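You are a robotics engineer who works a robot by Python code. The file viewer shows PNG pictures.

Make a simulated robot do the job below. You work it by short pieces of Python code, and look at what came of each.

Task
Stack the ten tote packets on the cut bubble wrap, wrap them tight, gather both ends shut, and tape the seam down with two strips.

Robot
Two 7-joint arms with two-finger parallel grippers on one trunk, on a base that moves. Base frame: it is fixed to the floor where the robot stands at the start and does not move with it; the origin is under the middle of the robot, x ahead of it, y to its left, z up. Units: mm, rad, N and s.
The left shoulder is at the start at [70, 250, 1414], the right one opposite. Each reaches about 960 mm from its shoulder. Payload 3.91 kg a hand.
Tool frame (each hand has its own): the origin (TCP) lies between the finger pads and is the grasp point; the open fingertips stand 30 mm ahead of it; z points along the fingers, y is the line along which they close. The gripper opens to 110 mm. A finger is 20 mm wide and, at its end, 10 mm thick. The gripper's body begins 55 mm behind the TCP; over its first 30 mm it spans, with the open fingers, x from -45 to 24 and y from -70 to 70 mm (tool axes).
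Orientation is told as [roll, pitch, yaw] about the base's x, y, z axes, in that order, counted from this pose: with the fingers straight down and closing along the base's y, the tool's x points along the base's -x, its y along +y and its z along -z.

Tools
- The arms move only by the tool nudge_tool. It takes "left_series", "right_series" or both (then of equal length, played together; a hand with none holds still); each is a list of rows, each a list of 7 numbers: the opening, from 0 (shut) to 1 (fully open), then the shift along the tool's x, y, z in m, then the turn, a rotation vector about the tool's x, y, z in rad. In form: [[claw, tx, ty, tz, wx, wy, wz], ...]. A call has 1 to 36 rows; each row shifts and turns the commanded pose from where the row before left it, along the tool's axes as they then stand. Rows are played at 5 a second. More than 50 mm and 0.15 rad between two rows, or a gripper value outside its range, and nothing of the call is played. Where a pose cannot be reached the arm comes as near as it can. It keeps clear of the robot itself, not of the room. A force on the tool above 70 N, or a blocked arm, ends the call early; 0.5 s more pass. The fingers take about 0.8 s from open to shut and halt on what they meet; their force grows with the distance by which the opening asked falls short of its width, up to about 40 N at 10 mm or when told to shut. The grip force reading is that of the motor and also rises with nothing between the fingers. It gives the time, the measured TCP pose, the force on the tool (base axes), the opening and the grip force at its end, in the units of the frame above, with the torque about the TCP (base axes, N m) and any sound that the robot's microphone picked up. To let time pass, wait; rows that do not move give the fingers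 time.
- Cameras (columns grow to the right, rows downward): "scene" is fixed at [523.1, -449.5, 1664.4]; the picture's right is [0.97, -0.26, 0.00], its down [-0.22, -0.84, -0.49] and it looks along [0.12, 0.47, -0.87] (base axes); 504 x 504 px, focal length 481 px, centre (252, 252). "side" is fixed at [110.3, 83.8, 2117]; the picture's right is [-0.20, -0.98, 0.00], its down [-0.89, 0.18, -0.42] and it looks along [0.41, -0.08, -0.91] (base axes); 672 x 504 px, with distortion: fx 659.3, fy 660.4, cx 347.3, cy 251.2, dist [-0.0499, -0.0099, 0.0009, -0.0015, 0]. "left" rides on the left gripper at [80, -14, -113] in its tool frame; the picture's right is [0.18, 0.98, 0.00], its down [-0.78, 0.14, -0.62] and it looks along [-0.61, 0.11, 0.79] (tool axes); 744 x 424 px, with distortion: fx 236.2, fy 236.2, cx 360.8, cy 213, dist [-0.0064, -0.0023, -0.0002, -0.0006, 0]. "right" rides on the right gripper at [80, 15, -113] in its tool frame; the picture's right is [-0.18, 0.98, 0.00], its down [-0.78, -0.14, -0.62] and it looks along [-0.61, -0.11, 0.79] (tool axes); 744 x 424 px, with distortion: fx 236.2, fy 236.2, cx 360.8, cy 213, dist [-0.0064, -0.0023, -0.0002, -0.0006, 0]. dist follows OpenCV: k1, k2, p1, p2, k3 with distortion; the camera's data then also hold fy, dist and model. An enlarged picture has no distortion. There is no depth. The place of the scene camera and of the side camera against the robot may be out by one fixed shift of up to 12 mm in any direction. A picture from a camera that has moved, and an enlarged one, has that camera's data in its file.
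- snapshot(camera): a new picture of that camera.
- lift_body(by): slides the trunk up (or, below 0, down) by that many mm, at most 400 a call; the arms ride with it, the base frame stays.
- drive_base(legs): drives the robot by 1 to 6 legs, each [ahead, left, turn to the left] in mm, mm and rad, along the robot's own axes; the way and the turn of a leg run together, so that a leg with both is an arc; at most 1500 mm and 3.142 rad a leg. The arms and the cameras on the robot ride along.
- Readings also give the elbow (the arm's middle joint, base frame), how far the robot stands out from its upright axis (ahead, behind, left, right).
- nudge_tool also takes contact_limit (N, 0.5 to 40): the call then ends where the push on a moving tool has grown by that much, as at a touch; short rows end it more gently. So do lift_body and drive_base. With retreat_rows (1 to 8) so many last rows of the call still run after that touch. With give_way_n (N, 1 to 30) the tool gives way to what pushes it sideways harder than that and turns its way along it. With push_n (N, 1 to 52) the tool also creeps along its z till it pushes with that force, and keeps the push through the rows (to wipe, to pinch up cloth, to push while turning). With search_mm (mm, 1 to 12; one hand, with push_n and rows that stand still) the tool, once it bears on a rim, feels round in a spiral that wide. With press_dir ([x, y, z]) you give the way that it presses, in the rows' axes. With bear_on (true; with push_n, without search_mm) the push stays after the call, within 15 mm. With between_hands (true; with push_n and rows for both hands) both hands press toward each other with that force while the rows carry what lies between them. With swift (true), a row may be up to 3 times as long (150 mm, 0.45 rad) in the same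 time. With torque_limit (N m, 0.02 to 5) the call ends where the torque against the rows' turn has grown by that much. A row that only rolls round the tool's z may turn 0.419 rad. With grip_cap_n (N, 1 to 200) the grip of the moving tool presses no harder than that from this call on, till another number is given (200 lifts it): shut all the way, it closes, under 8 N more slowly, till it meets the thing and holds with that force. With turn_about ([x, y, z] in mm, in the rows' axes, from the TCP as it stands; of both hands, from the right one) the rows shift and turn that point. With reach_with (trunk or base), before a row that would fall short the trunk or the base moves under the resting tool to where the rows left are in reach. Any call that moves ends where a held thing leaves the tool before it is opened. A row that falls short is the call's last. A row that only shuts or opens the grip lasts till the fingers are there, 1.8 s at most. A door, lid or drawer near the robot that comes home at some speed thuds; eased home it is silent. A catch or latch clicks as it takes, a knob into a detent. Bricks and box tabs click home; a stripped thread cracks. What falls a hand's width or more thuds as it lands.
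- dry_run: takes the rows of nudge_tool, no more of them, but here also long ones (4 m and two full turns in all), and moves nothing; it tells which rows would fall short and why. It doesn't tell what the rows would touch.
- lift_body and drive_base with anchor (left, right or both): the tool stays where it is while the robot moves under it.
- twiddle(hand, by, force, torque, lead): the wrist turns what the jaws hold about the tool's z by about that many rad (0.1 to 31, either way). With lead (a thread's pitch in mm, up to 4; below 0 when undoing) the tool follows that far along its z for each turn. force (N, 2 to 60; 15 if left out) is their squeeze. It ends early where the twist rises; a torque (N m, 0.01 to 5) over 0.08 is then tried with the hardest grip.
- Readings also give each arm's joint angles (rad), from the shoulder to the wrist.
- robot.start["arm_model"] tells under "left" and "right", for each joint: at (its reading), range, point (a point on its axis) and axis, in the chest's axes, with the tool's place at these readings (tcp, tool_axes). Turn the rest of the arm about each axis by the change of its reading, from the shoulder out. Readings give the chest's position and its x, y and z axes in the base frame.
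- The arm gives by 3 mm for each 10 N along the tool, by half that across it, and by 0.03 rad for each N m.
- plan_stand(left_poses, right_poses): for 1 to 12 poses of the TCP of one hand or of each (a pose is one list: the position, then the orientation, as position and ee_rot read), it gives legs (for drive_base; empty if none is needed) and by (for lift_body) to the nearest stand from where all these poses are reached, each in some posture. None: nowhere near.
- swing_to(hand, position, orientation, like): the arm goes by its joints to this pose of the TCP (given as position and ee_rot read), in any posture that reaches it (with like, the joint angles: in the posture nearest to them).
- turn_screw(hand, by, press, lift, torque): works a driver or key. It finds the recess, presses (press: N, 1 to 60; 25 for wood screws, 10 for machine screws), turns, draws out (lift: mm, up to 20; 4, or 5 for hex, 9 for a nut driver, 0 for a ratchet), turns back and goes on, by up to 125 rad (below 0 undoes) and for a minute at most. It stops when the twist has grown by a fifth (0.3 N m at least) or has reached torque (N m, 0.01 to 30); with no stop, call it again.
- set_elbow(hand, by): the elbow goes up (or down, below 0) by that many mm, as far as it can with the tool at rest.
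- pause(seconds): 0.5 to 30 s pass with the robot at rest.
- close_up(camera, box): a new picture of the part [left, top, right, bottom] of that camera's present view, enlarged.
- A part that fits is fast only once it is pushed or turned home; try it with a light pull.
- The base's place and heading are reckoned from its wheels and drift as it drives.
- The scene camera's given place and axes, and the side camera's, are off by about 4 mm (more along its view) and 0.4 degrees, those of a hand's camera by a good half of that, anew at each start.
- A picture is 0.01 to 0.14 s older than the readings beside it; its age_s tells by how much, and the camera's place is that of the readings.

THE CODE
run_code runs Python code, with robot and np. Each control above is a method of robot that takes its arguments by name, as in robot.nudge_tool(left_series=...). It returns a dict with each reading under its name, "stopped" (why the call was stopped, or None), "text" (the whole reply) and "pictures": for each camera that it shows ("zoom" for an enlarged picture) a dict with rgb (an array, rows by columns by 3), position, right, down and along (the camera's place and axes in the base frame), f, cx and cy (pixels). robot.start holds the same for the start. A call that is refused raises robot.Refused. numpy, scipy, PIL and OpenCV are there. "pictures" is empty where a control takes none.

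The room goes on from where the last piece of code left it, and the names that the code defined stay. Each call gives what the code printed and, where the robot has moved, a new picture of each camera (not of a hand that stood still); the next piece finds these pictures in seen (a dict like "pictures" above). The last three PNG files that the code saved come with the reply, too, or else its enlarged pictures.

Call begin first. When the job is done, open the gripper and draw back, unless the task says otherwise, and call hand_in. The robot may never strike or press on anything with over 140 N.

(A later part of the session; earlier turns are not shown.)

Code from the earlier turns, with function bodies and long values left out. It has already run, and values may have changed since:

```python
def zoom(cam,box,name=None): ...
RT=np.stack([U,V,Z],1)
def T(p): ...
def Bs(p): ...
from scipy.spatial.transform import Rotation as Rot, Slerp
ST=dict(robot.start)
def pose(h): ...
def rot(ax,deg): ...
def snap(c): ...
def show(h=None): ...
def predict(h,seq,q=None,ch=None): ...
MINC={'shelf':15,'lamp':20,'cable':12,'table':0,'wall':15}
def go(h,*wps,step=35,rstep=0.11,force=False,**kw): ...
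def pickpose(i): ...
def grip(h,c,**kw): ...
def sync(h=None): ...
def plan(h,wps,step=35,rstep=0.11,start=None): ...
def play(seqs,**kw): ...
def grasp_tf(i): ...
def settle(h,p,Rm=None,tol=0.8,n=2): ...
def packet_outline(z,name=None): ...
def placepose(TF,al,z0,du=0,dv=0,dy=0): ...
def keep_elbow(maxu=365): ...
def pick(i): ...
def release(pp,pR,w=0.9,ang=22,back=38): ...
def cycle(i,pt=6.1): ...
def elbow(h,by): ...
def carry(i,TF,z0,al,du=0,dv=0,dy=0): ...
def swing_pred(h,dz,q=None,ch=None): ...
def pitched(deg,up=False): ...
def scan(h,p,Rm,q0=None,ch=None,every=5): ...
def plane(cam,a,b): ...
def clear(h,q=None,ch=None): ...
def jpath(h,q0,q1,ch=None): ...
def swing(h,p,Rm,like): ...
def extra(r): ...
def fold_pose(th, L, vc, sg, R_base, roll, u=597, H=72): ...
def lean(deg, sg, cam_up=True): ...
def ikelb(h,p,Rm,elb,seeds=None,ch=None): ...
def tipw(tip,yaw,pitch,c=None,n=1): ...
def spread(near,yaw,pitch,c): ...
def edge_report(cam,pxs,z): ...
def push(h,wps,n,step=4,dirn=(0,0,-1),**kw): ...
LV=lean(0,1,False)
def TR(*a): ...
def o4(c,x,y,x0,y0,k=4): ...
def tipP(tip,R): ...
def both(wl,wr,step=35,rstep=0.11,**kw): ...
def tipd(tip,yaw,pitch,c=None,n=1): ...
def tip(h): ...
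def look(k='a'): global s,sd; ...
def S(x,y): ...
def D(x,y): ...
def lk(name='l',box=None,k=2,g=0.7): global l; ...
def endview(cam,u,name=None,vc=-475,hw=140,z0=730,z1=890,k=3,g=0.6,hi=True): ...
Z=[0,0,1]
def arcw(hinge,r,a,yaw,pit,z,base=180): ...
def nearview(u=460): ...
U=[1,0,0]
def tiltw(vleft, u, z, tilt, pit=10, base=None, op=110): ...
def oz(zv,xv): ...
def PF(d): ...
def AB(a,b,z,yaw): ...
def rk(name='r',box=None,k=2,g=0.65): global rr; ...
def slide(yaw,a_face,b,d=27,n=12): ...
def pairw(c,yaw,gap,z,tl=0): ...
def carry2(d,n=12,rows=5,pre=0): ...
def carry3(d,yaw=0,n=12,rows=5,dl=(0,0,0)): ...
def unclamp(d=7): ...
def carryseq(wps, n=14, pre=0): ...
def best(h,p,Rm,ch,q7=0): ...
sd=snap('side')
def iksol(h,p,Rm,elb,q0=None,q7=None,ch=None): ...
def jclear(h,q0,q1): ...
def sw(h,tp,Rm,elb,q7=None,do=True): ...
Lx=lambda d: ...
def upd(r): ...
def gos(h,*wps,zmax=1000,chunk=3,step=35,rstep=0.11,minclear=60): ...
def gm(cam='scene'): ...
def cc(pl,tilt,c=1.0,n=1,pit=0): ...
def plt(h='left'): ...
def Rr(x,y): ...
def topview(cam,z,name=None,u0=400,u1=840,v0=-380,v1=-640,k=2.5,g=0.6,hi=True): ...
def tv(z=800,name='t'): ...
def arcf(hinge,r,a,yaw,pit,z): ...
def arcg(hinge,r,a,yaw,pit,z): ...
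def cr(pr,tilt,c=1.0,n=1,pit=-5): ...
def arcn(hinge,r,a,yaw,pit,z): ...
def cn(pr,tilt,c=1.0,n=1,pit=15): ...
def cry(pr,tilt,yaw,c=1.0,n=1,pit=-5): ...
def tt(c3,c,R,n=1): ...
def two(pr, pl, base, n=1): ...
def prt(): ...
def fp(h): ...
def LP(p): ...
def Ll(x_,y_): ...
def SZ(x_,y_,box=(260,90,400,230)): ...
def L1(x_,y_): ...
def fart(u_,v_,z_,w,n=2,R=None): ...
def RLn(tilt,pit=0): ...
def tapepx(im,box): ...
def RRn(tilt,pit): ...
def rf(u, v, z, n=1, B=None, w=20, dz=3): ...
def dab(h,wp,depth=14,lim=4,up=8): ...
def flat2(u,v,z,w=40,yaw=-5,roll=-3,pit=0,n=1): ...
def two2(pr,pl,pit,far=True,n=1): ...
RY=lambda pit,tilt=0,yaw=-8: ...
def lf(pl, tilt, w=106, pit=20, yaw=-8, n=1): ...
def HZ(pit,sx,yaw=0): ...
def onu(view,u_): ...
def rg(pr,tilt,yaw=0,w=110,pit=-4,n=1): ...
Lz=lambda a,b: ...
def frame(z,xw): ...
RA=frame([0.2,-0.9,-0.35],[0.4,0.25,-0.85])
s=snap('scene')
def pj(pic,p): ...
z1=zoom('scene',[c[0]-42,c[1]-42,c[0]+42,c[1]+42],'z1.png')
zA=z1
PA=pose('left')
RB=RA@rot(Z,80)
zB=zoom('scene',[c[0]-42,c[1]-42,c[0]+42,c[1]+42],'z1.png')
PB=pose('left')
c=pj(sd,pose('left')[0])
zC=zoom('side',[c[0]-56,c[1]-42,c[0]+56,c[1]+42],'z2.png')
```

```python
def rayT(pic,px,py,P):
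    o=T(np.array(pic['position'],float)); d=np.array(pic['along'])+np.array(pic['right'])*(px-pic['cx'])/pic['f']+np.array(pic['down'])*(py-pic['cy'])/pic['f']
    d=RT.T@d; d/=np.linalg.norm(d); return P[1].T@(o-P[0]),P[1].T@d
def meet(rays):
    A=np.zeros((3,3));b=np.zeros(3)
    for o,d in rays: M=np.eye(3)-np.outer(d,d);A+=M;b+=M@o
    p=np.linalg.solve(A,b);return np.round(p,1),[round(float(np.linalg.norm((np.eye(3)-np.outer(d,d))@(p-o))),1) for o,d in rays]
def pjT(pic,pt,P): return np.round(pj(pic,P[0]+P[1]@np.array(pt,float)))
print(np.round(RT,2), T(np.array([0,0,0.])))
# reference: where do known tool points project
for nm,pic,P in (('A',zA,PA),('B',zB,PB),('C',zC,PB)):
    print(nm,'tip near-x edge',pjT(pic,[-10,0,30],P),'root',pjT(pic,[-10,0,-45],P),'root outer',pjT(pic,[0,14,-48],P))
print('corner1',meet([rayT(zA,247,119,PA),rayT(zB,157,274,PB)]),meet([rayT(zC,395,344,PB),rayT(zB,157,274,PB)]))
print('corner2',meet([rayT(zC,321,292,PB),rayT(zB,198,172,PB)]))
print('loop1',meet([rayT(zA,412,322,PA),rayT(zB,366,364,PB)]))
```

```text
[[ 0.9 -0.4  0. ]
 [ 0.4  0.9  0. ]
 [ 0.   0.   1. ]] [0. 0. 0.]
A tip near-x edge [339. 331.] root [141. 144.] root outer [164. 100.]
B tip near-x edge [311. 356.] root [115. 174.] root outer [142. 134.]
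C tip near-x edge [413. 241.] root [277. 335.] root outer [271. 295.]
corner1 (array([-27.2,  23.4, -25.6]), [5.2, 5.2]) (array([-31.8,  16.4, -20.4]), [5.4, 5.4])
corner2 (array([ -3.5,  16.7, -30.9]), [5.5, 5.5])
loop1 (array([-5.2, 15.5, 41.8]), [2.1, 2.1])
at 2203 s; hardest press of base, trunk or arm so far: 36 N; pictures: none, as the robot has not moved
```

```python
ox,oy=-13,16
c1=meet([rayT(zA,247+ox,119+oy,PA),rayT(zB,157+ox,274+oy,PB)]);print('corner1',c1)
def aty(pic,px,py,P,y):
    o,d=rayT(pic,px+ox,py+oy,P);return np.round(o+d*(y-o[1])/d[1],1)
print('corner2',aty(zB,198,172,PB,17),'loop1',aty(zB,366,364,PB,8),'loop2',aty(zB,413,285,PB,8),'finger edge',aty(zB,316,210,PB,15),aty(zB,187,197,PB,15))
for px,py in [(300,172),(345,215),(380,270),(412,300),(410,323),(370,320),(310,262)]:
    o,d=rayT(zA,px+ox,py+oy,PA);print((px,py),np.round(o+d*(-15-o[0])/d[0],1))
RL2=rot(U,-50)@LV
pL=np.array([680,-430,985.])
def rpose(Pl,pt,a=25,far=1):
    # right tool: z along the strip's width, y along left y
    Rl=Pl[1];z=Rl@np.array([np.cos(np.radians(a)),0,-np.sin(np.radians(a))]);y=far*Rl[:,1]
    R=np.column_stack([np.cross(y,z),y,z]);return Pl[0]+Rl@np.array(pt,float),R
print(np.round(RL2,2).T)
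try: sw('left',pL,RL2,[320,-130,960],q7=-1.2,do=False)
except Exception as e: print(e)
Pl=(tipP(pL,RL2),RL2)
for far in (1,-1):
    tp,Rm=rpose(Pl,[-70,19,10],25,far);print(far,np.round(tp),np.round(Rm,2).T.tolist())
    for q7 in (-2.5,-1,1,2.5):
        try: sw('right',tp,Rm,[400,-800,1030],q7=q7,do=False)
        except Exception as e: print(e)
print([ (j['range']) for j in robot.start['arm_model']['right']['joints']] if 'joints' in robot.start['arm_model']['right'] else robot.start['arm_model']['right'].keys())
```

```text
corner1 (array([-31.6,  17.5, -25.1]), [5.7, 5.7])
corner2 [ -3.7  17.  -29.7] loop1 [-8.8  8.  41.5] loop2 [16.5  8.  36.6] finger edge [11.5 15.   1.5] [-10.3  15.  -27.1]
(300, 172) [-15.   18.   -8.4]
(345, 215) [-15.   17.9   8.7]
(380, 270) [-15.   13.6  26.1]
(412, 300) [-15.   13.7  38.1]
(410, 323) [-15.    8.8  42.1]
(370, 320) [-15.    1.9  33.6]
(310, 262) [-15.    2.2  10.7]
[[ 0.   0.6 -0.8]
 [ 1.   0.   0. ]
 [ 0.  -0.8 -0.6]]
  sw [0.38, 0.1, -0.31, 1.72, 1.03, -1.62, -0.98] err 0.0 elb [ 363.9 -144.3  972.4] {'shelf': 111} tip range [ 680.  -436.5  967.7] [ 688.6 -430.   985. ]
1 [ 699. -460. 1051.] [[-0.0, 0.42, 0.91], [1.0, 0.0, 0.0], [0.0, 0.91, -0.42]]
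  sw [0.79, 0.67, -0.98, 1.7, -1.24, 0.92, -1.04] err 0.2 elb [ 433.  -915.4 1114.5] {'cable': 22, 'wall': 56, 'lamp': 95} tip range [ 699.1 -666.3  933.1] [ 959.6 -444.5 1193.8]
  sw [0.5, 0.36, -0.44, 1.7, 1.51, -1.35, 2.17] err 0.0 elb [ 389.8 -813.5 1010.8] {'cable': 75, 'wall': 74} tip range [ 699.  -640.8  932.5] [ 735.1 -459.7 1051.5]
  sw [0.5, 0.36, -0.44, 1.7, 1.51, -1.35, 2.17] err 0.0 elb [ 389.8 -813.5 1010.8] {'cable': 75, 'wall': 74} tip range [ 699.  -640.8  932.5] [ 735.1 -459.7 1051.5]
  sw [0.5, 0.36, -0.44, 1.7, 1.51, -1.35, 2.17] err 0.0 elb [ 389.8 -813.5 1010.8] {'cable': 75, 'wall': 74} tip range [ 699.  -640.8  932.5] [ 735.1 -459.7 1051.5]
-1 [ 699. -460. 1051.] [[0.0, -0.42, -0.91], [-1.0, -0.0, -0.0], [0.0, 0.91, -0.42]]
  sw [0.5, 0.36, -0.44, 1.7, 1.51, -1.35, -0.97] err 0.0 elb [ 389.9 -813.5 1010.8] {'cable': 75, 'wall': 74} tip range [ 699.  -640.8  932.5] [ 735.1 -459.7 1051.5]
  sw [0.5, 0.36, -0.44, 1.7, 1.51, -1.35, -0.97] err 0.0 elb [ 389.9 -813.5 1010.8] {'cable': 75, 'wall': 74} tip range [ 699.  -640.8  932.5] [ 735.1 -459.7 1051.5]
  sw [0.5, 0.36, -0.44, 1.7, 1.51, -1.35, -0.97] err 0.0 elb [ 389.9 -813.5 1010.8] {'cable': 75, 'wall': 74} tip range [ 699.  -640.8  932.5] [ 735.1 -459.7 1051.5]
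  sw [1.76, -0.36, 2.53, 1.8, -1.33, -1.89, 2.96] err 158.8 elb [ 570.3 -550.2 1390. ] {'cable': 51, 'wall': 49} tip range [ 643.9 -979.9  933.2] [ 868.7 -562.5 1281.3]
swing
dict_keys(['at', 'range', 'point', 'axis', 'slides', 'tcp', 'tool_axes'])
at 2203 s; hardest press of base, trunk or arm so far: 36 N; pictures: none, as the robot has not moved
```

```python
sw('left',pL,RL2,[320,-130,960],q7=-1.2)
go('left',tt(pL,0,RL2,2))
Pl=pose('left')
tp,Rm=rpose(Pl,[-100,18,20],20,1)
sw('right',tp,Rm,[400,-800,1030],q7=2.17)
tp,Rm=rpose(Pl,[-50,18,1.5],20,1)
go('right',tt(tp,18/110,Rm,4),step=15)
def inL(p): P=pose('left');return np.round(P[1].T@(np.array(p)-P[0]),1)
print([inL(p) for p in fp('right')]);show('right');show('left')
rk('r',box=[230,40,530,260],k=4)
c=pj(s,Pl[0]);z1=zoom('scene',[c[0]-50,c[1]-50,c[0]+50,c[1]+50],'z1.png')
```

```text
sw [0.38, 0.1, -0.31, 1.72, 1.03, -1.62, -0.98] err 0.0 elb [ 363.9 -144.3  972.4] {'shelf': 111} tip range [ 680.  -436.5  967.7] [ 688.6 -430.   985. ]
Traceback (most recent call last):
  File "code423", line 2, in <module>
    go('left',tt(pL,0,RL2,2))
    ~~^^^^^^^^^^^^^^^^^^^^^^^
  File "code31", line 47, in go
    if not force: check(h,s)
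                  ~~~~~^^^^^
  File "code31", line 44, in check
    if bad or em>4: raise Unsafe(f'{h} {bad} err {em:.1f} q {np.round(q,2).tolist()}')
                    ^^^^^^^^^^^^^^^^^^^^^^^^^^^^^^^^^^^^^^^^^^^^^^^^^^^^^^^^^^^^^^^^^^
Unsafe: left {'shelf': 30} err 0.0 q [0.56, 0.41, -0.7, 1.72, 1.32, -1.27, -0.83]
at 2206 s; hardest press of base, trunk or arm so far: 36 N; pictures: scene, left, side
```

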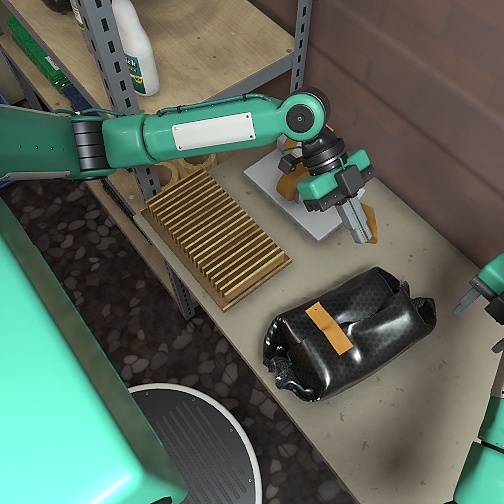

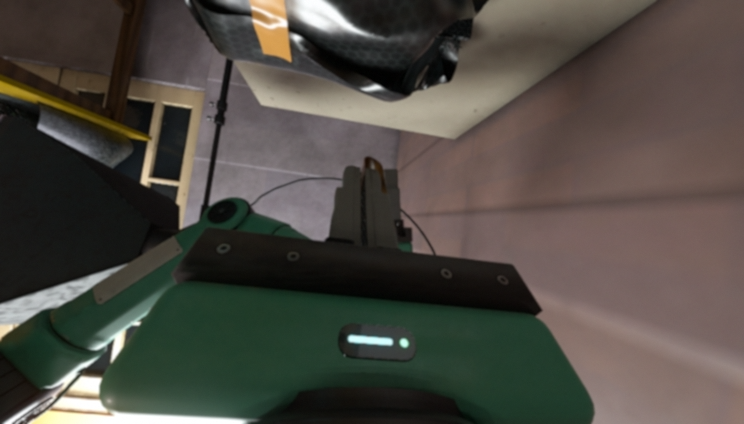

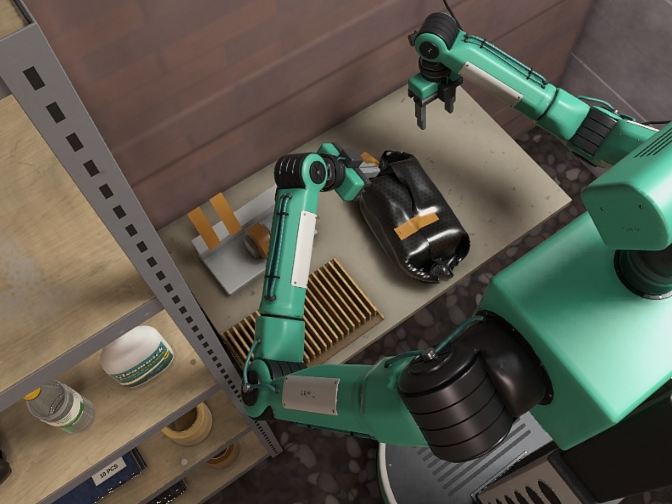

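```python
show('left')
e=T(ST['left_elbow']);elbow('left',955-e[2]);show('left')
pL=np.array([670,-450,980.])
gos('left',tt(pL,0,RL2,2),zmax=950);show('left')
Pl=pose('left')
tp,Rm=rpose(Pl,[-100,18,20],20,1)
sw('right',tp,Rm,[400,-800,1030],q7=2.17)
show('left');show('right')
def inL(p): P=pose('left');return np.round(P[1].T@(np.array(p)-P[0]),1)
```

```text
left p [ 679.1 -405.9 1004.9] z [-0.0, -0.76, -0.65] y [1.0, 0.0, -0.0] w 1.3 g 40.2 F [-0.5 -0.1 -0.4] elb [ 406.7  -27.9 1028. ] q [0.56, 0.42, -0.7, 1.73, 1.31, -1.27, -0.82] {'shelf': 31}
left p [ 679.3 -407.8 1004.3] z [-0.0, -0.76, -0.64] y [1.0, -0.0, -0.0] w 1.3 g 39.6 F [ 0.1 -0.8 -0.6] elb [ 357.3 -159.4  971.2] q [0.37, 0.06, -0.27, 1.73, 0.99, -1.66, -0.99] {}
left p [ 671.  -427.2  997.8] z [-0.0, -0.77, -0.64] y [1.0, -0.01, 0.0] w 1.3 g 40.4 F [-1.   0.5  0.2] elb [ 351.2 -167.7  965.2] q [0.35, 0.04, -0.31, 1.74, 0.96, -1.63, -0.99] {}
  sw [0.46, 0.36, -0.3, 1.77, 1.44, -1.52, 2.21] err 0.0 elb [ 377.7 -814.3 1005.8] {'cable': 76, 'wall': 75} tip range [ 688.3 -639.9  932.9] [ 734.2 -506.6 1062. ]
left p [ 670.9 -427.5  997.7] z [0.0, -0.77, -0.64] y [1.0, -0.0, 0.01] w 1.3 g 39.9 F [-0.7 -0.5  0.5] elb [ 351.2 -167.7  965.2] q [0.35, 0.04, -0.31, 1.74, 0.96, -1.63, -0.99] {}
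right p [ 688.  -533.2 1077.1] z [0.01, 0.86, -0.5] y [1.0, -0.01, 0.0] w 65.8 g 0.2 F [-0.2  0.3 -0.5] elb [ 405.4 -932.1 1110.6] q [0.72, 0.73, -0.82, 1.78, 1.79, -1.06, 2.19] {'lamp': 67, 'cable': -1}
at 2214 s; hardest press of base, trunk or arm so far: 36 N; pictures: scene, right, left, side
```

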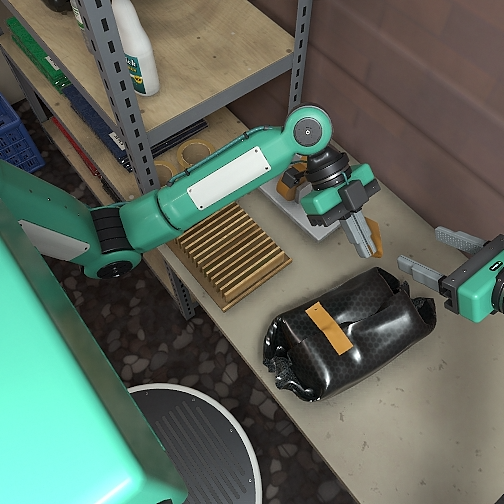

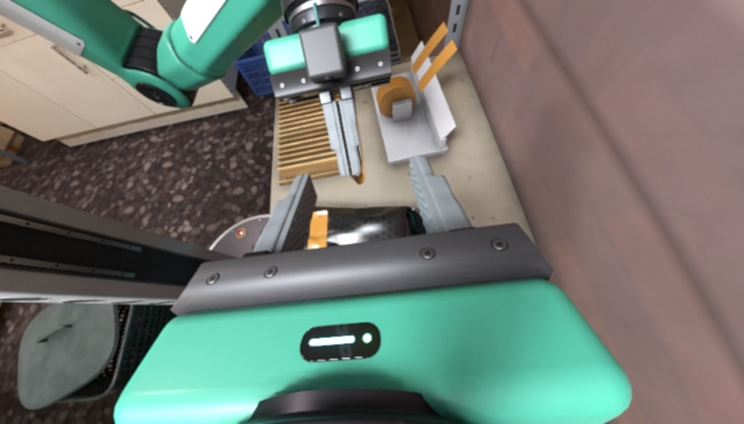

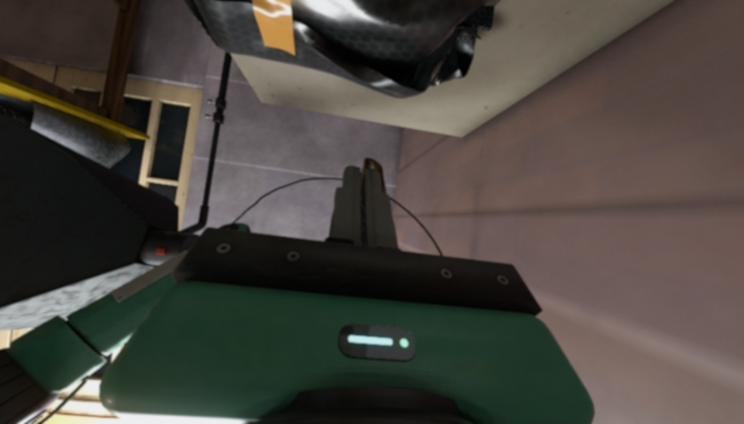

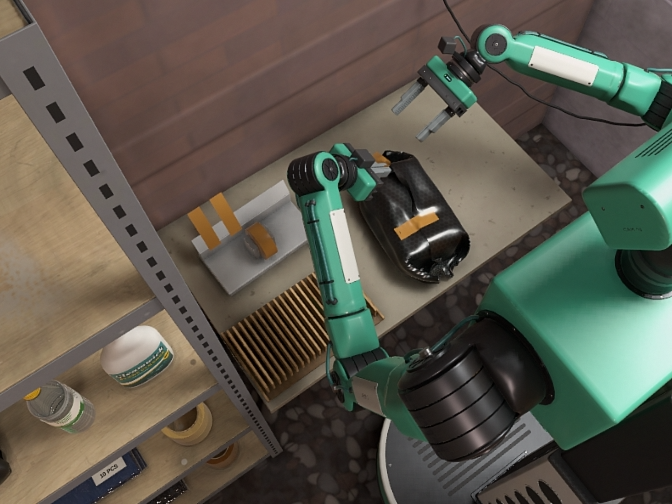

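```python
e=T(ST['right_elbow']);elbow('right',1000-e[2]);show('right')
Pl=pose('left')
tp,Rm=rpose(Pl,[-50,18,1.5],20,1)
gos('right',tt(tp,16/110,Rm,5),step=15,zmax=1000)
print([inL(p) for p in fp('right')]);show('right');show('left')
rk('r',box=[230,40,530,260],k=4)
c=pj(s,Pl[0]);z1=zoom('scene',[c[0]-50,c[1]-50,c[0]+50,c[1]+50],'z1.png')
z2=zoom('right',[300,110,440,230],'z2.png')
```

```text
right p [ 688.2 -532.  1077. ] z [0.01, 0.86, -0.5] y [1.0, -0.01, 0.0] w 65.8 g 0.1 F [-0.2  0.4  0.1] elb [ 373.9 -798.8  997.1] q [0.44, 0.32, -0.25, 1.78, 1.41, -1.57, 2.21] {'cable': 92}
[array([-50.3,  25.9,   1.9]), array([-50.4,   9.8,   1.9])]
right p [ 688.4 -486.6 1050.7] z [0.0, 0.86, -0.51] y [1.0, -0.0, 0.0] w 16.1 g 0.1 F [-0.1 -0.9 -0.9] elb [ 371.5 -774.4  988.2] q [0.44, 0.26, -0.33, 1.74, 1.33, -1.5, 2.19] {'cable': 119}
left p [ 670.9 -427.   997.9] z [0.0, -0.77, -0.64] y [1.0, -0.0, 0.01] w 1.3 g 39.8 F [-0.4  0.4 -0.1] elb [ 351.2 -167.7  965.2] q [0.35, 0.04, -0.31, 1.74, 0.96, -1.63, -0.99] {}
at 2217 s; hardest press of base, trunk or arm so far: 36 N; pictures: scene, right, side, r.png, z1.png, z2.png
```

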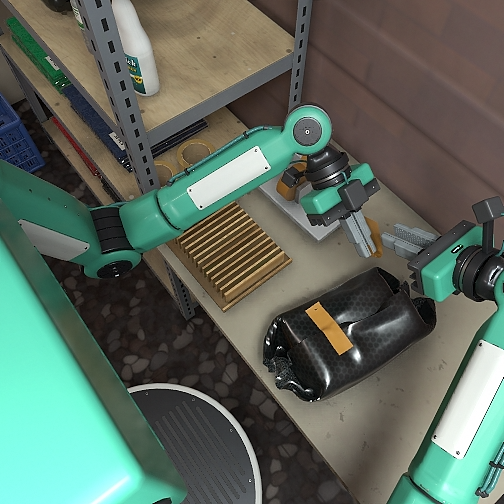

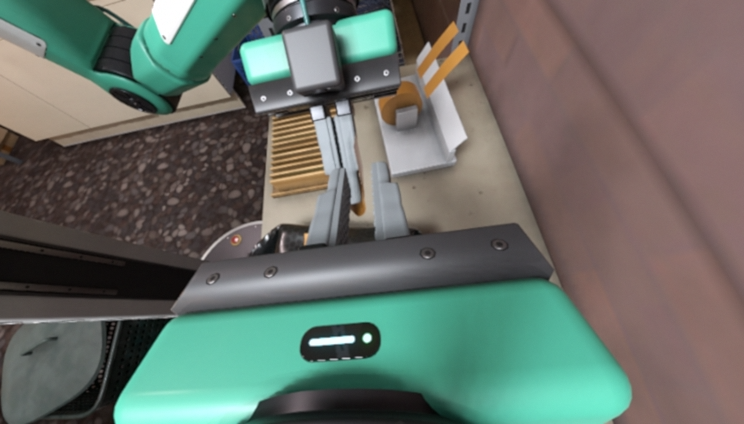

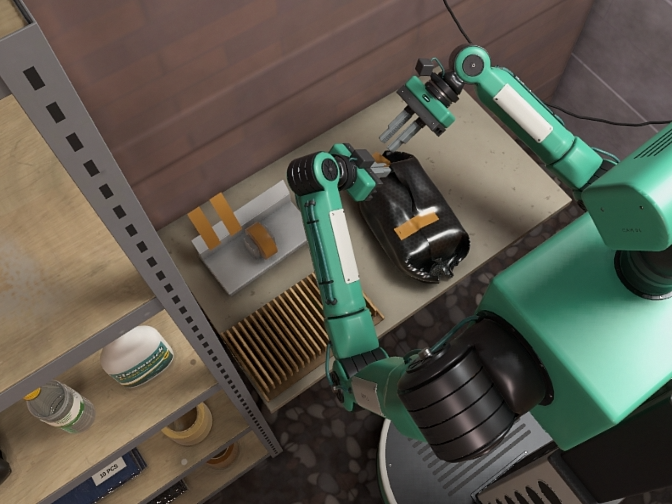

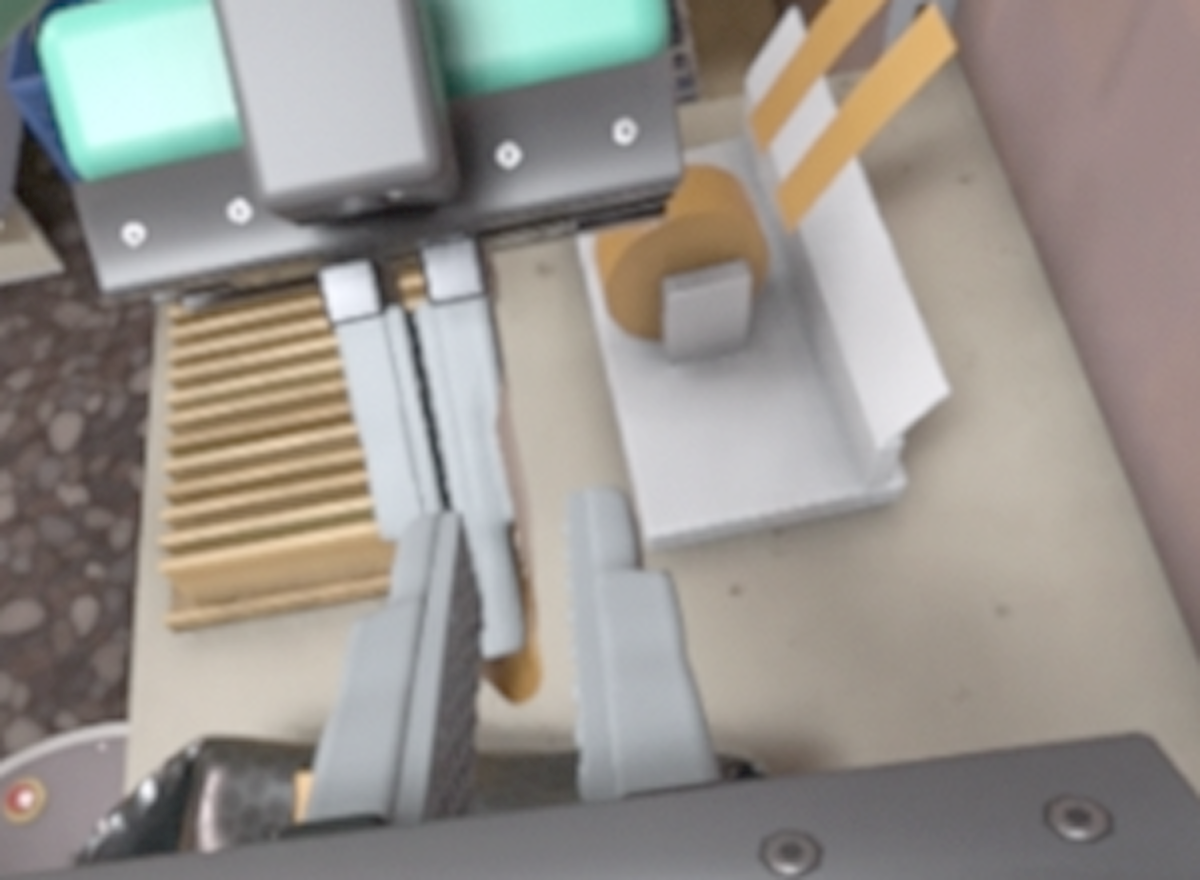

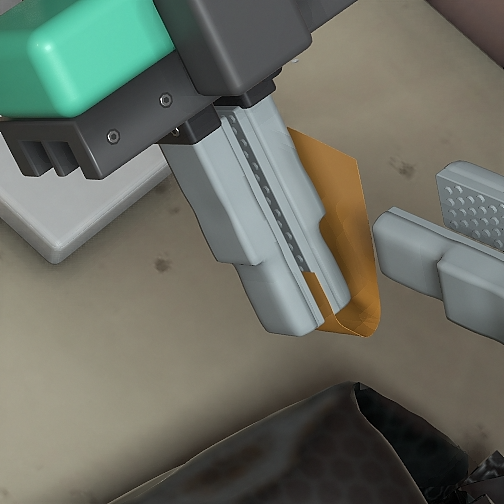

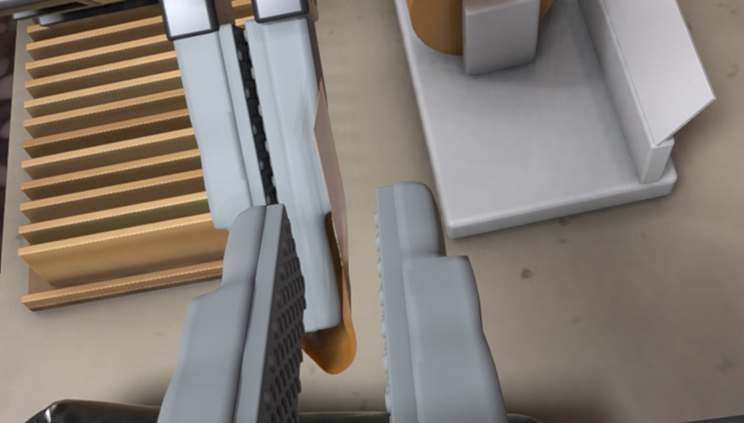

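```python
Pl=pose('left')
print('corner',meet([rayT(z1,358-11,161+13,Pl),rayT(z2,314,128,Pl)]))
tp,Rm=rpose(Pl,[-18.5,17.5,-9.5],20,1)
go('right',tt(tp,16/110,Rm,6),step=6,contact_limit=3)
print([inL(p) for p in fp('right')]);show('right');show('left')
c=pj(s,Pl[0]);z1=zoom('scene',[c[0]-42,c[1]-42,c[0]+42,c[1]+42],'z1.png')
z2=zoom('right',[300,120,430,230],'z2.png')
```

```text
corner (array([-42.6,  15.5, -20.4]), [0.2, 0.2])
[array([-18. ,  25.9, -10.1]), array([-18.1,   9.8, -10.1])]
right p [ 688.5 -456.5 1033.5] z [0.0, 0.86, -0.51] y [1.0, -0.0, 0.0] w 16.1 g 0.1 F [ 0.9  0.8 -0.5] elb [ 371.3 -758.6  983.1] q [0.43, 0.22, -0.37, 1.72, 1.28, -1.46, 2.18] {}
left p [ 670.9 -426.9  997.9] z [0.0, -0.77, -0.64] y [1.0, -0.0, 0.01] w 1.3 g 40.1 F [ 0.1 -0.6 -0.1] elb [ 351.2 -167.7  965.2] q [0.35, 0.04, -0.31, 1.74, 0.96, -1.63, -0.99] {}
at 2219 s; hardest press of base, trunk or arm so far: 36 N; pictures: scene, right, side, z1.png, z2.png
```

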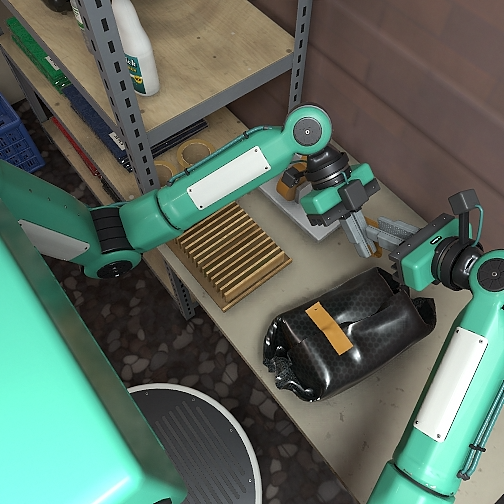

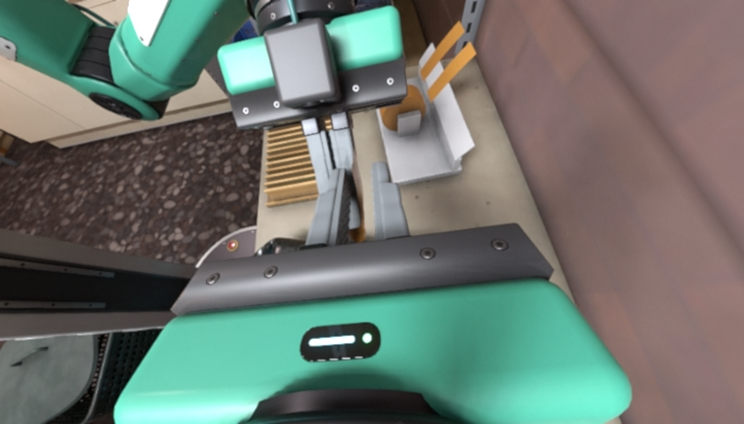

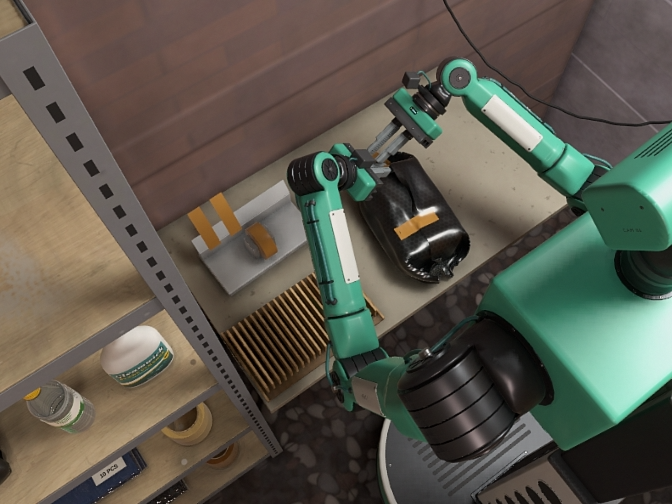

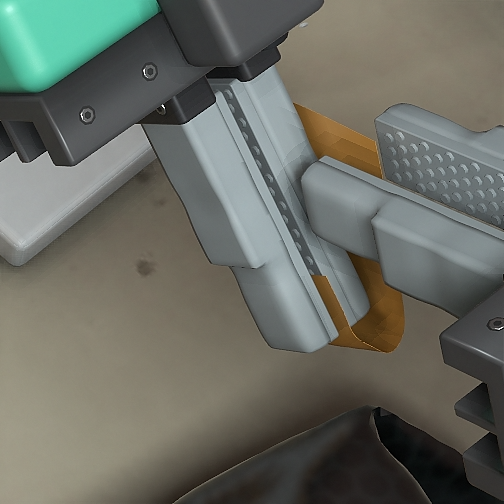

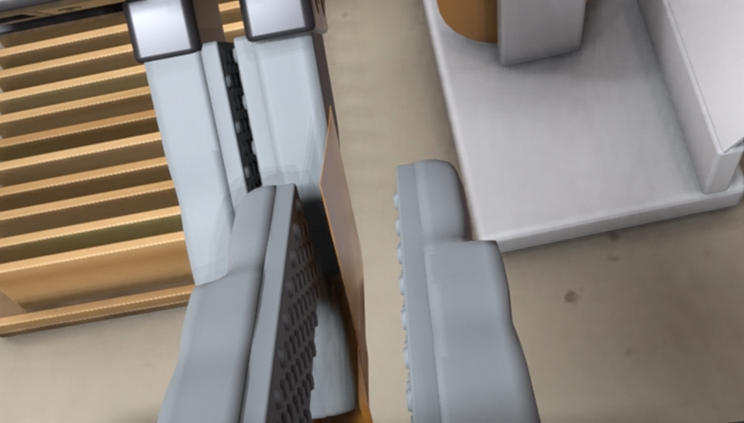

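```python
Pl0=pose('left')
def unw(th,y,z,c=0.006,n=2,dx=0):
    Rl=Pl0[1];a=np.radians(10);ax=Rl@np.array([np.cos(a),0,-np.sin(a)])
    _,R_=rpose(Pl0,[0,0,0],20,1);R_=Rot.from_rotvec(ax*np.radians(th)).as_matrix()@R_
    xx=-18.5+13*(1-np.cos(np.radians(th)))/2+dx
    return tt(Pl0[0]+Rl@np.array([xx,y,z]),c,R_,n)
go('right',unw(0,17,-9.5,0.006,4),step=6)
grip('right',0.006);show('right')
for th,y,z in [(10,23,-8),(22,31,-5),(35,40,0)]:
    r=go('right',unw(th,y,z,n=3),step=4)
    print(th,inL(tip('right')),'FR',np.round(T(ST['right_force']),1),'FL',np.round(T(ST['left_force']),1),ST['right_width'],r['stopped'])
    if r['stopped']: break
c=pj(s,Pl[0]);z1=zoom('scene',[c[0]-32,c[1]-42,c[0]+52,c[1]+42],'z1.png')
z2=zoom('right',[290,110,440,240],'z2.png')
z3=zoom('left',[310,120,460,250],'z3.png')
```

```text
right p [ 689.6 -457.3 1033. ] z [0.0, 0.87, -0.5] y [1.0, -0.0, 0.01] w 1.4 g 40.3 F [-0.1 -0.3  0.7] elb [ 372.6 -757.7  983.4] q [0.43, 0.22, -0.37, 1.72, 1.29, -1.46, 2.17] {}
10 [-18.4  24.2 -11.3] FR [-1.3 -0.6 -0.6] FL [0.3 0.2 0.6] 1.4 None
22 [-17.3  31.2  -5.1] FR [-0.2  0.5 -0.4] FL [-0.2 -0.1 -0.6] 1.3 None
35 [-18.2  39.7  -2. ] FR [-0.1 -0.8  0. ] FL [-0.5 -0.2  1.2] 1.3 None
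at 2223 s; hardest press of base, trunk or arm so far: 36 N; pictures: scene, right, side, z1.png, z2.png, z3.png
```

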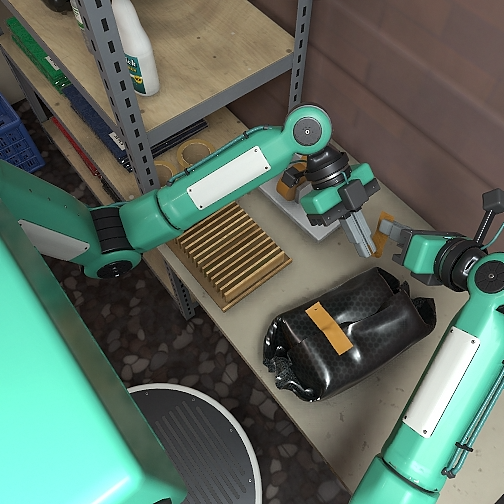

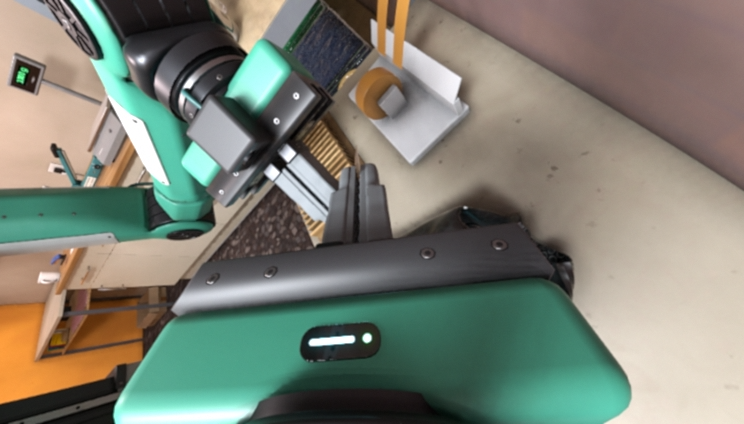

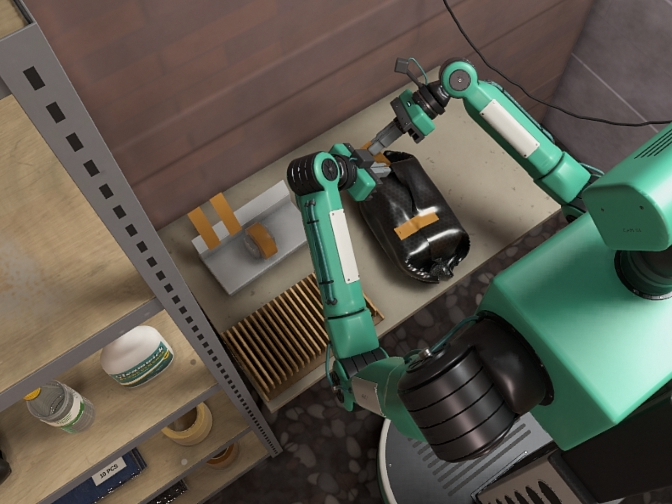

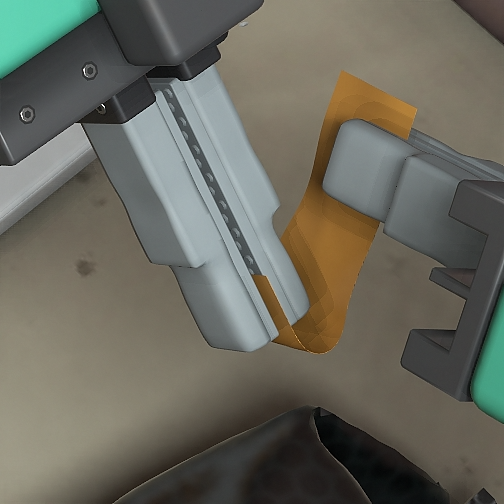

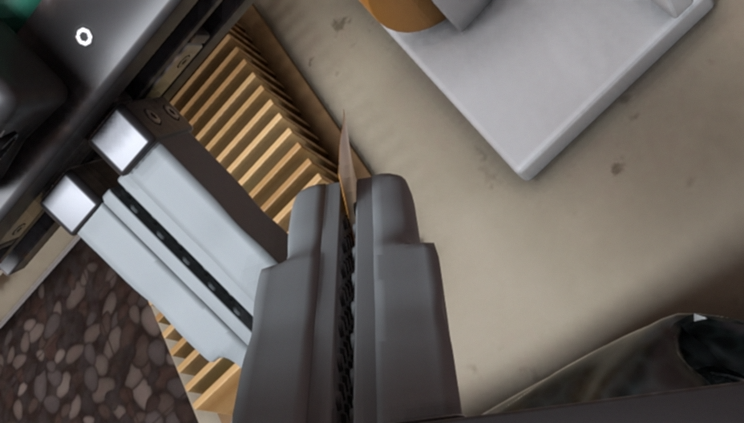

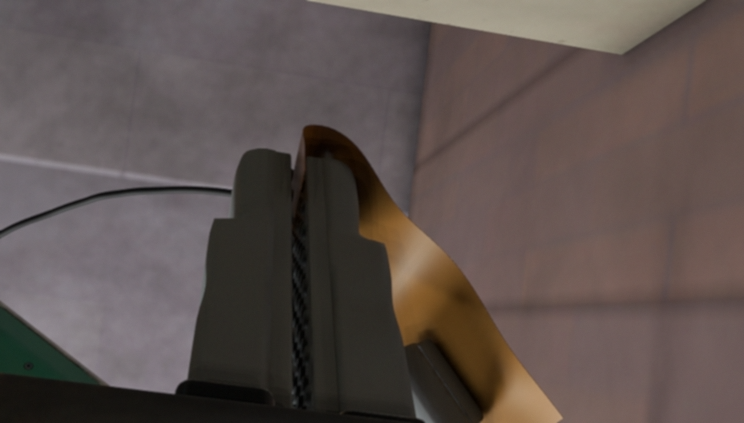

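```python
for th,y,z in [(60,51,12),(90,55,36),(120,48,62),(150,28,84),(170,9,91)]:
    gos('right',unw(th,y,z,n=4),step=8,zmax=1010,chunk=6)
    FR,FL=T(ST['right_force']),T(ST['left_force'])
    print(th,inL(tip('right')),'FR',np.round(FR,1),'FL',np.round(FL,1),ST['right_width'])
    if np.linalg.norm(FR-FL)/2>2.5: break
show('right')
c=pj(s,Pl[0]);z1=zoom('scene',[c[0]-25,c[1]-15,c[0]+65,c[1]+75],'z1.png')
z3=zoom('left',[290,70,460,220],'z3.png')
```

```text
60 [-16.1  50.6  13.2] FR [ 0.5 -0.2  0.4] FL [-0.2 -0.5  0.5] 1.3
Traceback (most recent call last):
  File "code428", line 2, in <module>
    gos('right',unw(th,y,z,n=4),step=8,zmax=1010,chunk=6)
    ~~~^^^^^^^^^^^^^^^^^^^^^^^^^^^^^^^^^^^^^^^^^^^^^^^^^^
  File "code235", line 16, in gos
    tuck();check(h,sq[i:i+chunk]);r=play({h:sq[i:i+chunk]})
           ~~~~~^^^^^^^^^^^^^^^^^
  File "code31", line 44, in check
    if bad or em>4: raise Unsafe(f'{h} {bad} err {em:.1f} q {np.round(q,2).tolist()}')
                    ^^^^^^^^^^^^^^^^^^^^^^^^^^^^^^^^^^^^^^^^^^^^^^^^^^^^^^^^^^^^^^^^^^
Unsafe: right {} err 67.5 q [0.44, -0.37, 0.38, 1.58, 0.46, -1.89, 2.97]
at 2225 s; hardest press of base, trunk or arm so far: 36 N; pictures: scene, right, side
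```

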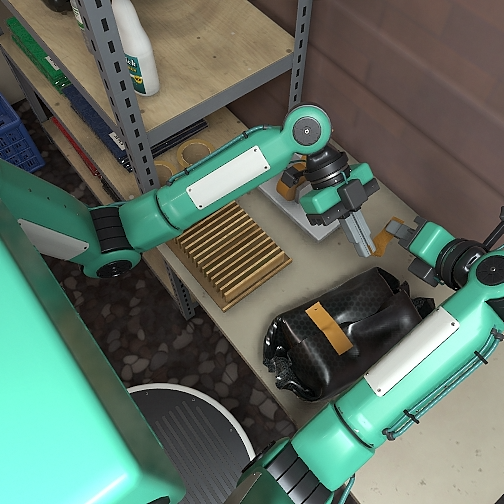

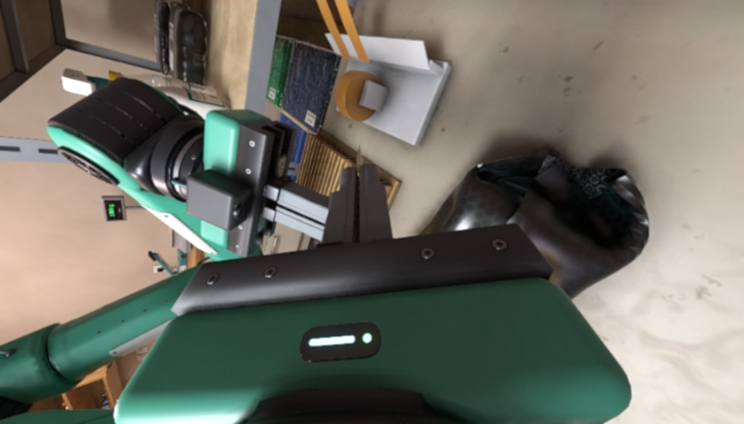

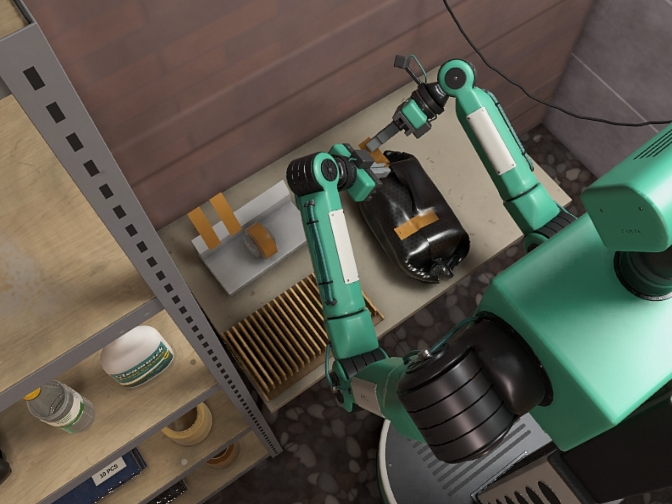

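```python
show('right');show('left');print(inL(tip('right')))
tR,RR_=tip('right'),pose('right')[1]
def unwL(th,y,z,n=3):
    pR,R_,_,_=unw(th,y,z);Rrel=Pl0[1].T@R_;trel=Pl0[1].T@(pR+30*R_[:,2]-Pl0[0])
    Rl=RR_@Rrel.T;return (tR-Rl@trel,Rl,0.0,n)
wps=[unwL(*a) for a in [(75,53,24),(90,54,36),(105,52,49),(120,47,61),(135,39,72),(150,28,82)]]
for w in wps: print(np.round(w[0]),np.round(w[1][:,2],2),np.round(w[1][:,0],2))
for k in (2,4,6):
    q,em,cm,_=predict('left',plan('left',wps[:k],8,0.11));print(np.round(q,2),round(em,1),cm)
```

```text
right p [ 717.1 -469.6 1019.1] z [0.16, 0.81, -0.57] y [0.5, -0.56, -0.66] w 1.3 g 40.0 F [ 0.5 -0.2  0.4] elb [ 348.1 -631.7  967.7] q [0.35, -0.13, -0.02, 1.72, 0.83, -1.7, 3.01] {}
left p [ 671.2 -424.9  997.9] z [0.0, -0.77, -0.64] y [1.0, -0.0, 0.01] w 1.3 g 40.2 F [-0.2 -0.5  0.5] elb [ 351.2 -167.7  965.2] q [0.35, 0.04, -0.31, 1.74, 0.96, -1.63, -0.99] {}
[-16.1  50.6  13.2]
[ 665. -427.  996.] [ 0.3 -0.8 -0.6] [ 0.1  0.6 -0.8]
[ 658. -430.  991.] [ 0.5 -0.7 -0.5] [ 0.1  0.7 -0.8]
[ 652. -434.  987.] [ 0.7 -0.6 -0.4] [ 0.1  0.7 -0.7]
[ 648. -438.  980.] [ 0.8 -0.5 -0.3] [ 0.2  0.7 -0.7]
[ 645. -443.  974.] [ 0.9 -0.3 -0.1] [ 0.2  0.7 -0.7]
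[ 642. -448.  967.] [ 1.  -0.1  0.1] [ 0.2  0.8 -0.6]
[ 0.1  0.  -0.3  2.   0.6 -1.2 -1. ] 0.0 {}
[-0.2 -0.1 -0.4  2.   0.1 -0.6 -1.1] 0.0 {}
[-0.3 -0.4 -0.3  1.7  0.2  0.2 -1.5] 0.0 {'table': 101}
at 2225 s; hardest press of base, trunk or arm so far: 36 N; pictures: none, as the robot has not moved
```

```python
for w in wps[:4]:
    gos('left',w,step=8,zmax=960,chunk=6)
    FR,FL=T(ST['right_force']),T(ST['left_force'])
    print(inL(tip('right')),'FR',np.round(FR,1),'FL',np.round(FL,1),ST['right_width'])
    if np.linalg.norm(FR-FL)/2>2.5: break
show('left');show('right')
c=pj(s,tip('left'));z1=zoom('scene',[c[0]-32,c[1]-47,c[0]+58,c[1]+43],'z1.png')
z3=zoom('left',[290,70,480,230],'z3.png')
```

```text
[-13.6  50.9  21.4] FR [ 0.  -0.2 -0.2] FL [-0.1 -0.3 -0.5] 1.3
[-10.8  53.6  35.3] FR [-0.  -0.3  0.8] FL [ 0.6  0.2 -0.6] 1.3
[-9.8 52.6 48.2] FR [-0.2 -0.   0.5] FL [ 0.2  0.  -0.3] 1.3
[-6.3 47.2 61.2] FR [ 0.2 -0.1 -0.1] FL [ 0.  -0.2  0.3] 1.3
left p [ 647.2 -439.4  981.9] z [0.86, -0.45, -0.25] y [0.49, 0.56, 0.66] w 1.3 g 40.2 F [ 0.  -0.2  0.3] elb [ 139.5 -240.6  942. ] q [-0.18, -0.14, -0.39, 1.99, 0.11, -0.57, -1.08] {}
right p [ 717.2 -469.1 1019.2] z [0.15, 0.81, -0.57] y [0.5, -0.56, -0.66] w 1.3 g 40.2 F [ 0.2 -0.1 -0.1] elb [ 352.5 -627.7  972.2] q [0.36, -0.13, -0.02, 1.71, 0.83, -1.7, 3.01] {}
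at 2229 s; hardest press of base, trunk or arm so far: 36 N; pictures: scene, left, side, z1.png, z3.png
```

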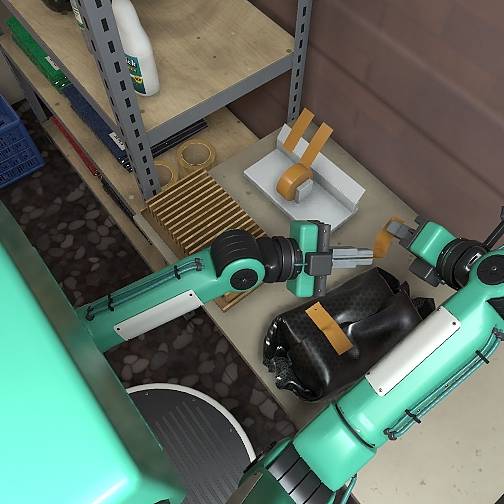

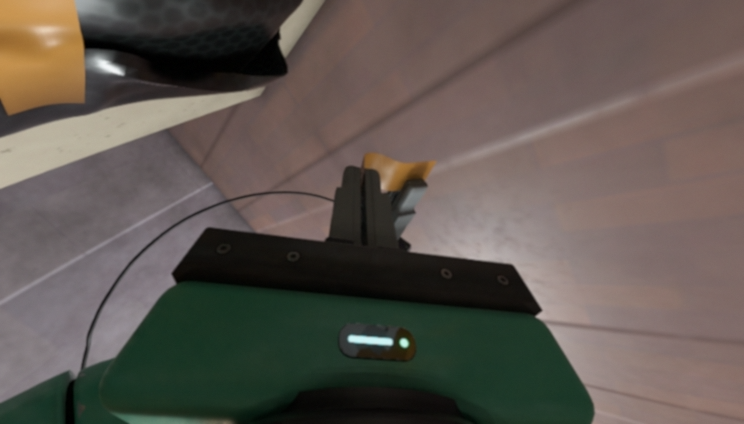

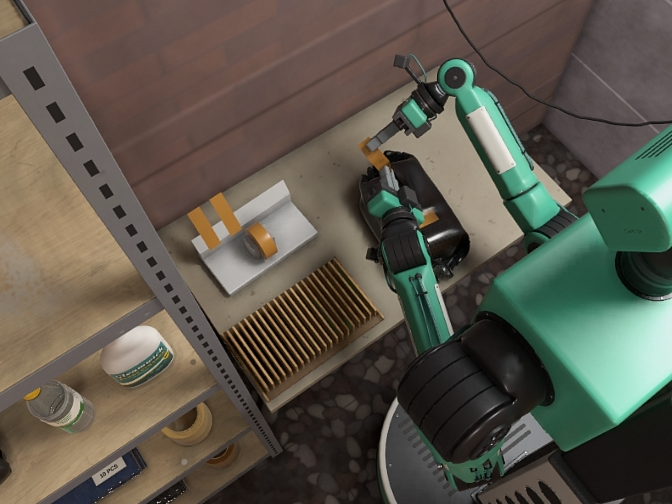

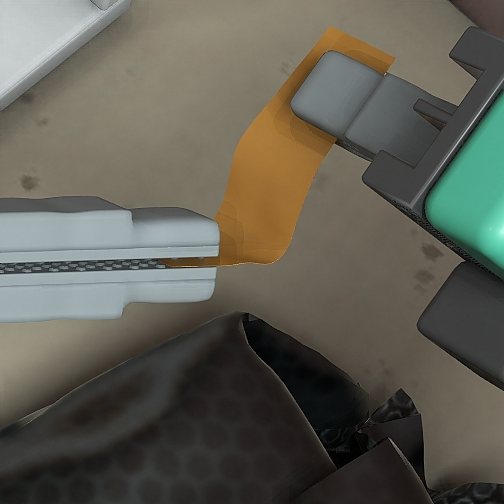

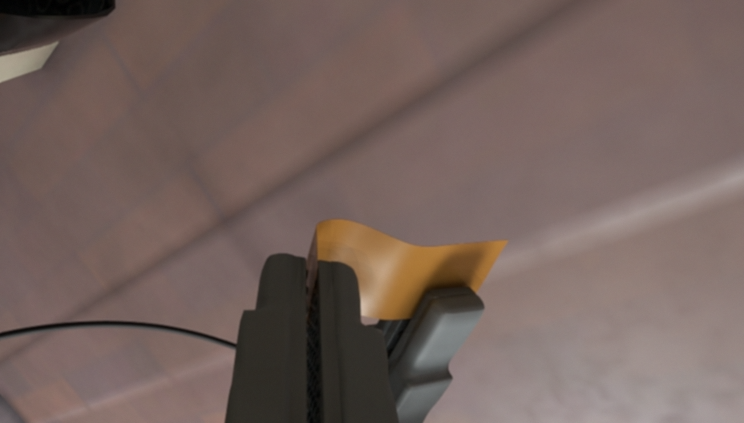

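```python
for a in [(122,36,78),(125,22,88),(128,10,92),(130,2,94)]:
    gos('left',unwL(*a),step=6,zmax=960,chunk=6)
    FR,FL=T(ST['right_force']),T(ST['left_force'])
    print(inL(tip('right')),'FR',np.round(FR,1),'FL',np.round(FL,1),ST['right_width'])
    if np.linalg.norm(FR-FL)/2>1.8: break
show('left')
c=pj(s,(tip('left')+tip('right'))/2);z1=zoom('scene',[c[0]-45,c[1]-50,c[0]+45,c[1]+40],'z1.png')
z3=zoom('left',[290,70,480,230],'z3.png')
```

```text
[-7.6 37.3 77. ] FR [-0.4  0.2  0.2] FL [ 0.6 -0.6 -0.3] 1.3
[-6.7 22.5 84.7] FR [-2.7  2.5 -0.4] FL [ 1.8 -3.5  1.7] 1.3
left p [ 637.7 -418.6  997.4] z [0.89, -0.41, -0.2] y [0.42, 0.58, 0.7] w 1.3 g 39.9 F [ 1.8 -3.5  1.7] elb [ 119.3 -243.1  950.2] q [-0.24, -0.14, -0.37, 2.05, 0.09, -0.52, -1.1] {}
at 2231 s; hardest press of base, trunk or arm so far: 36 N; pictures: scene, left, side, z1.png, z3.png
```

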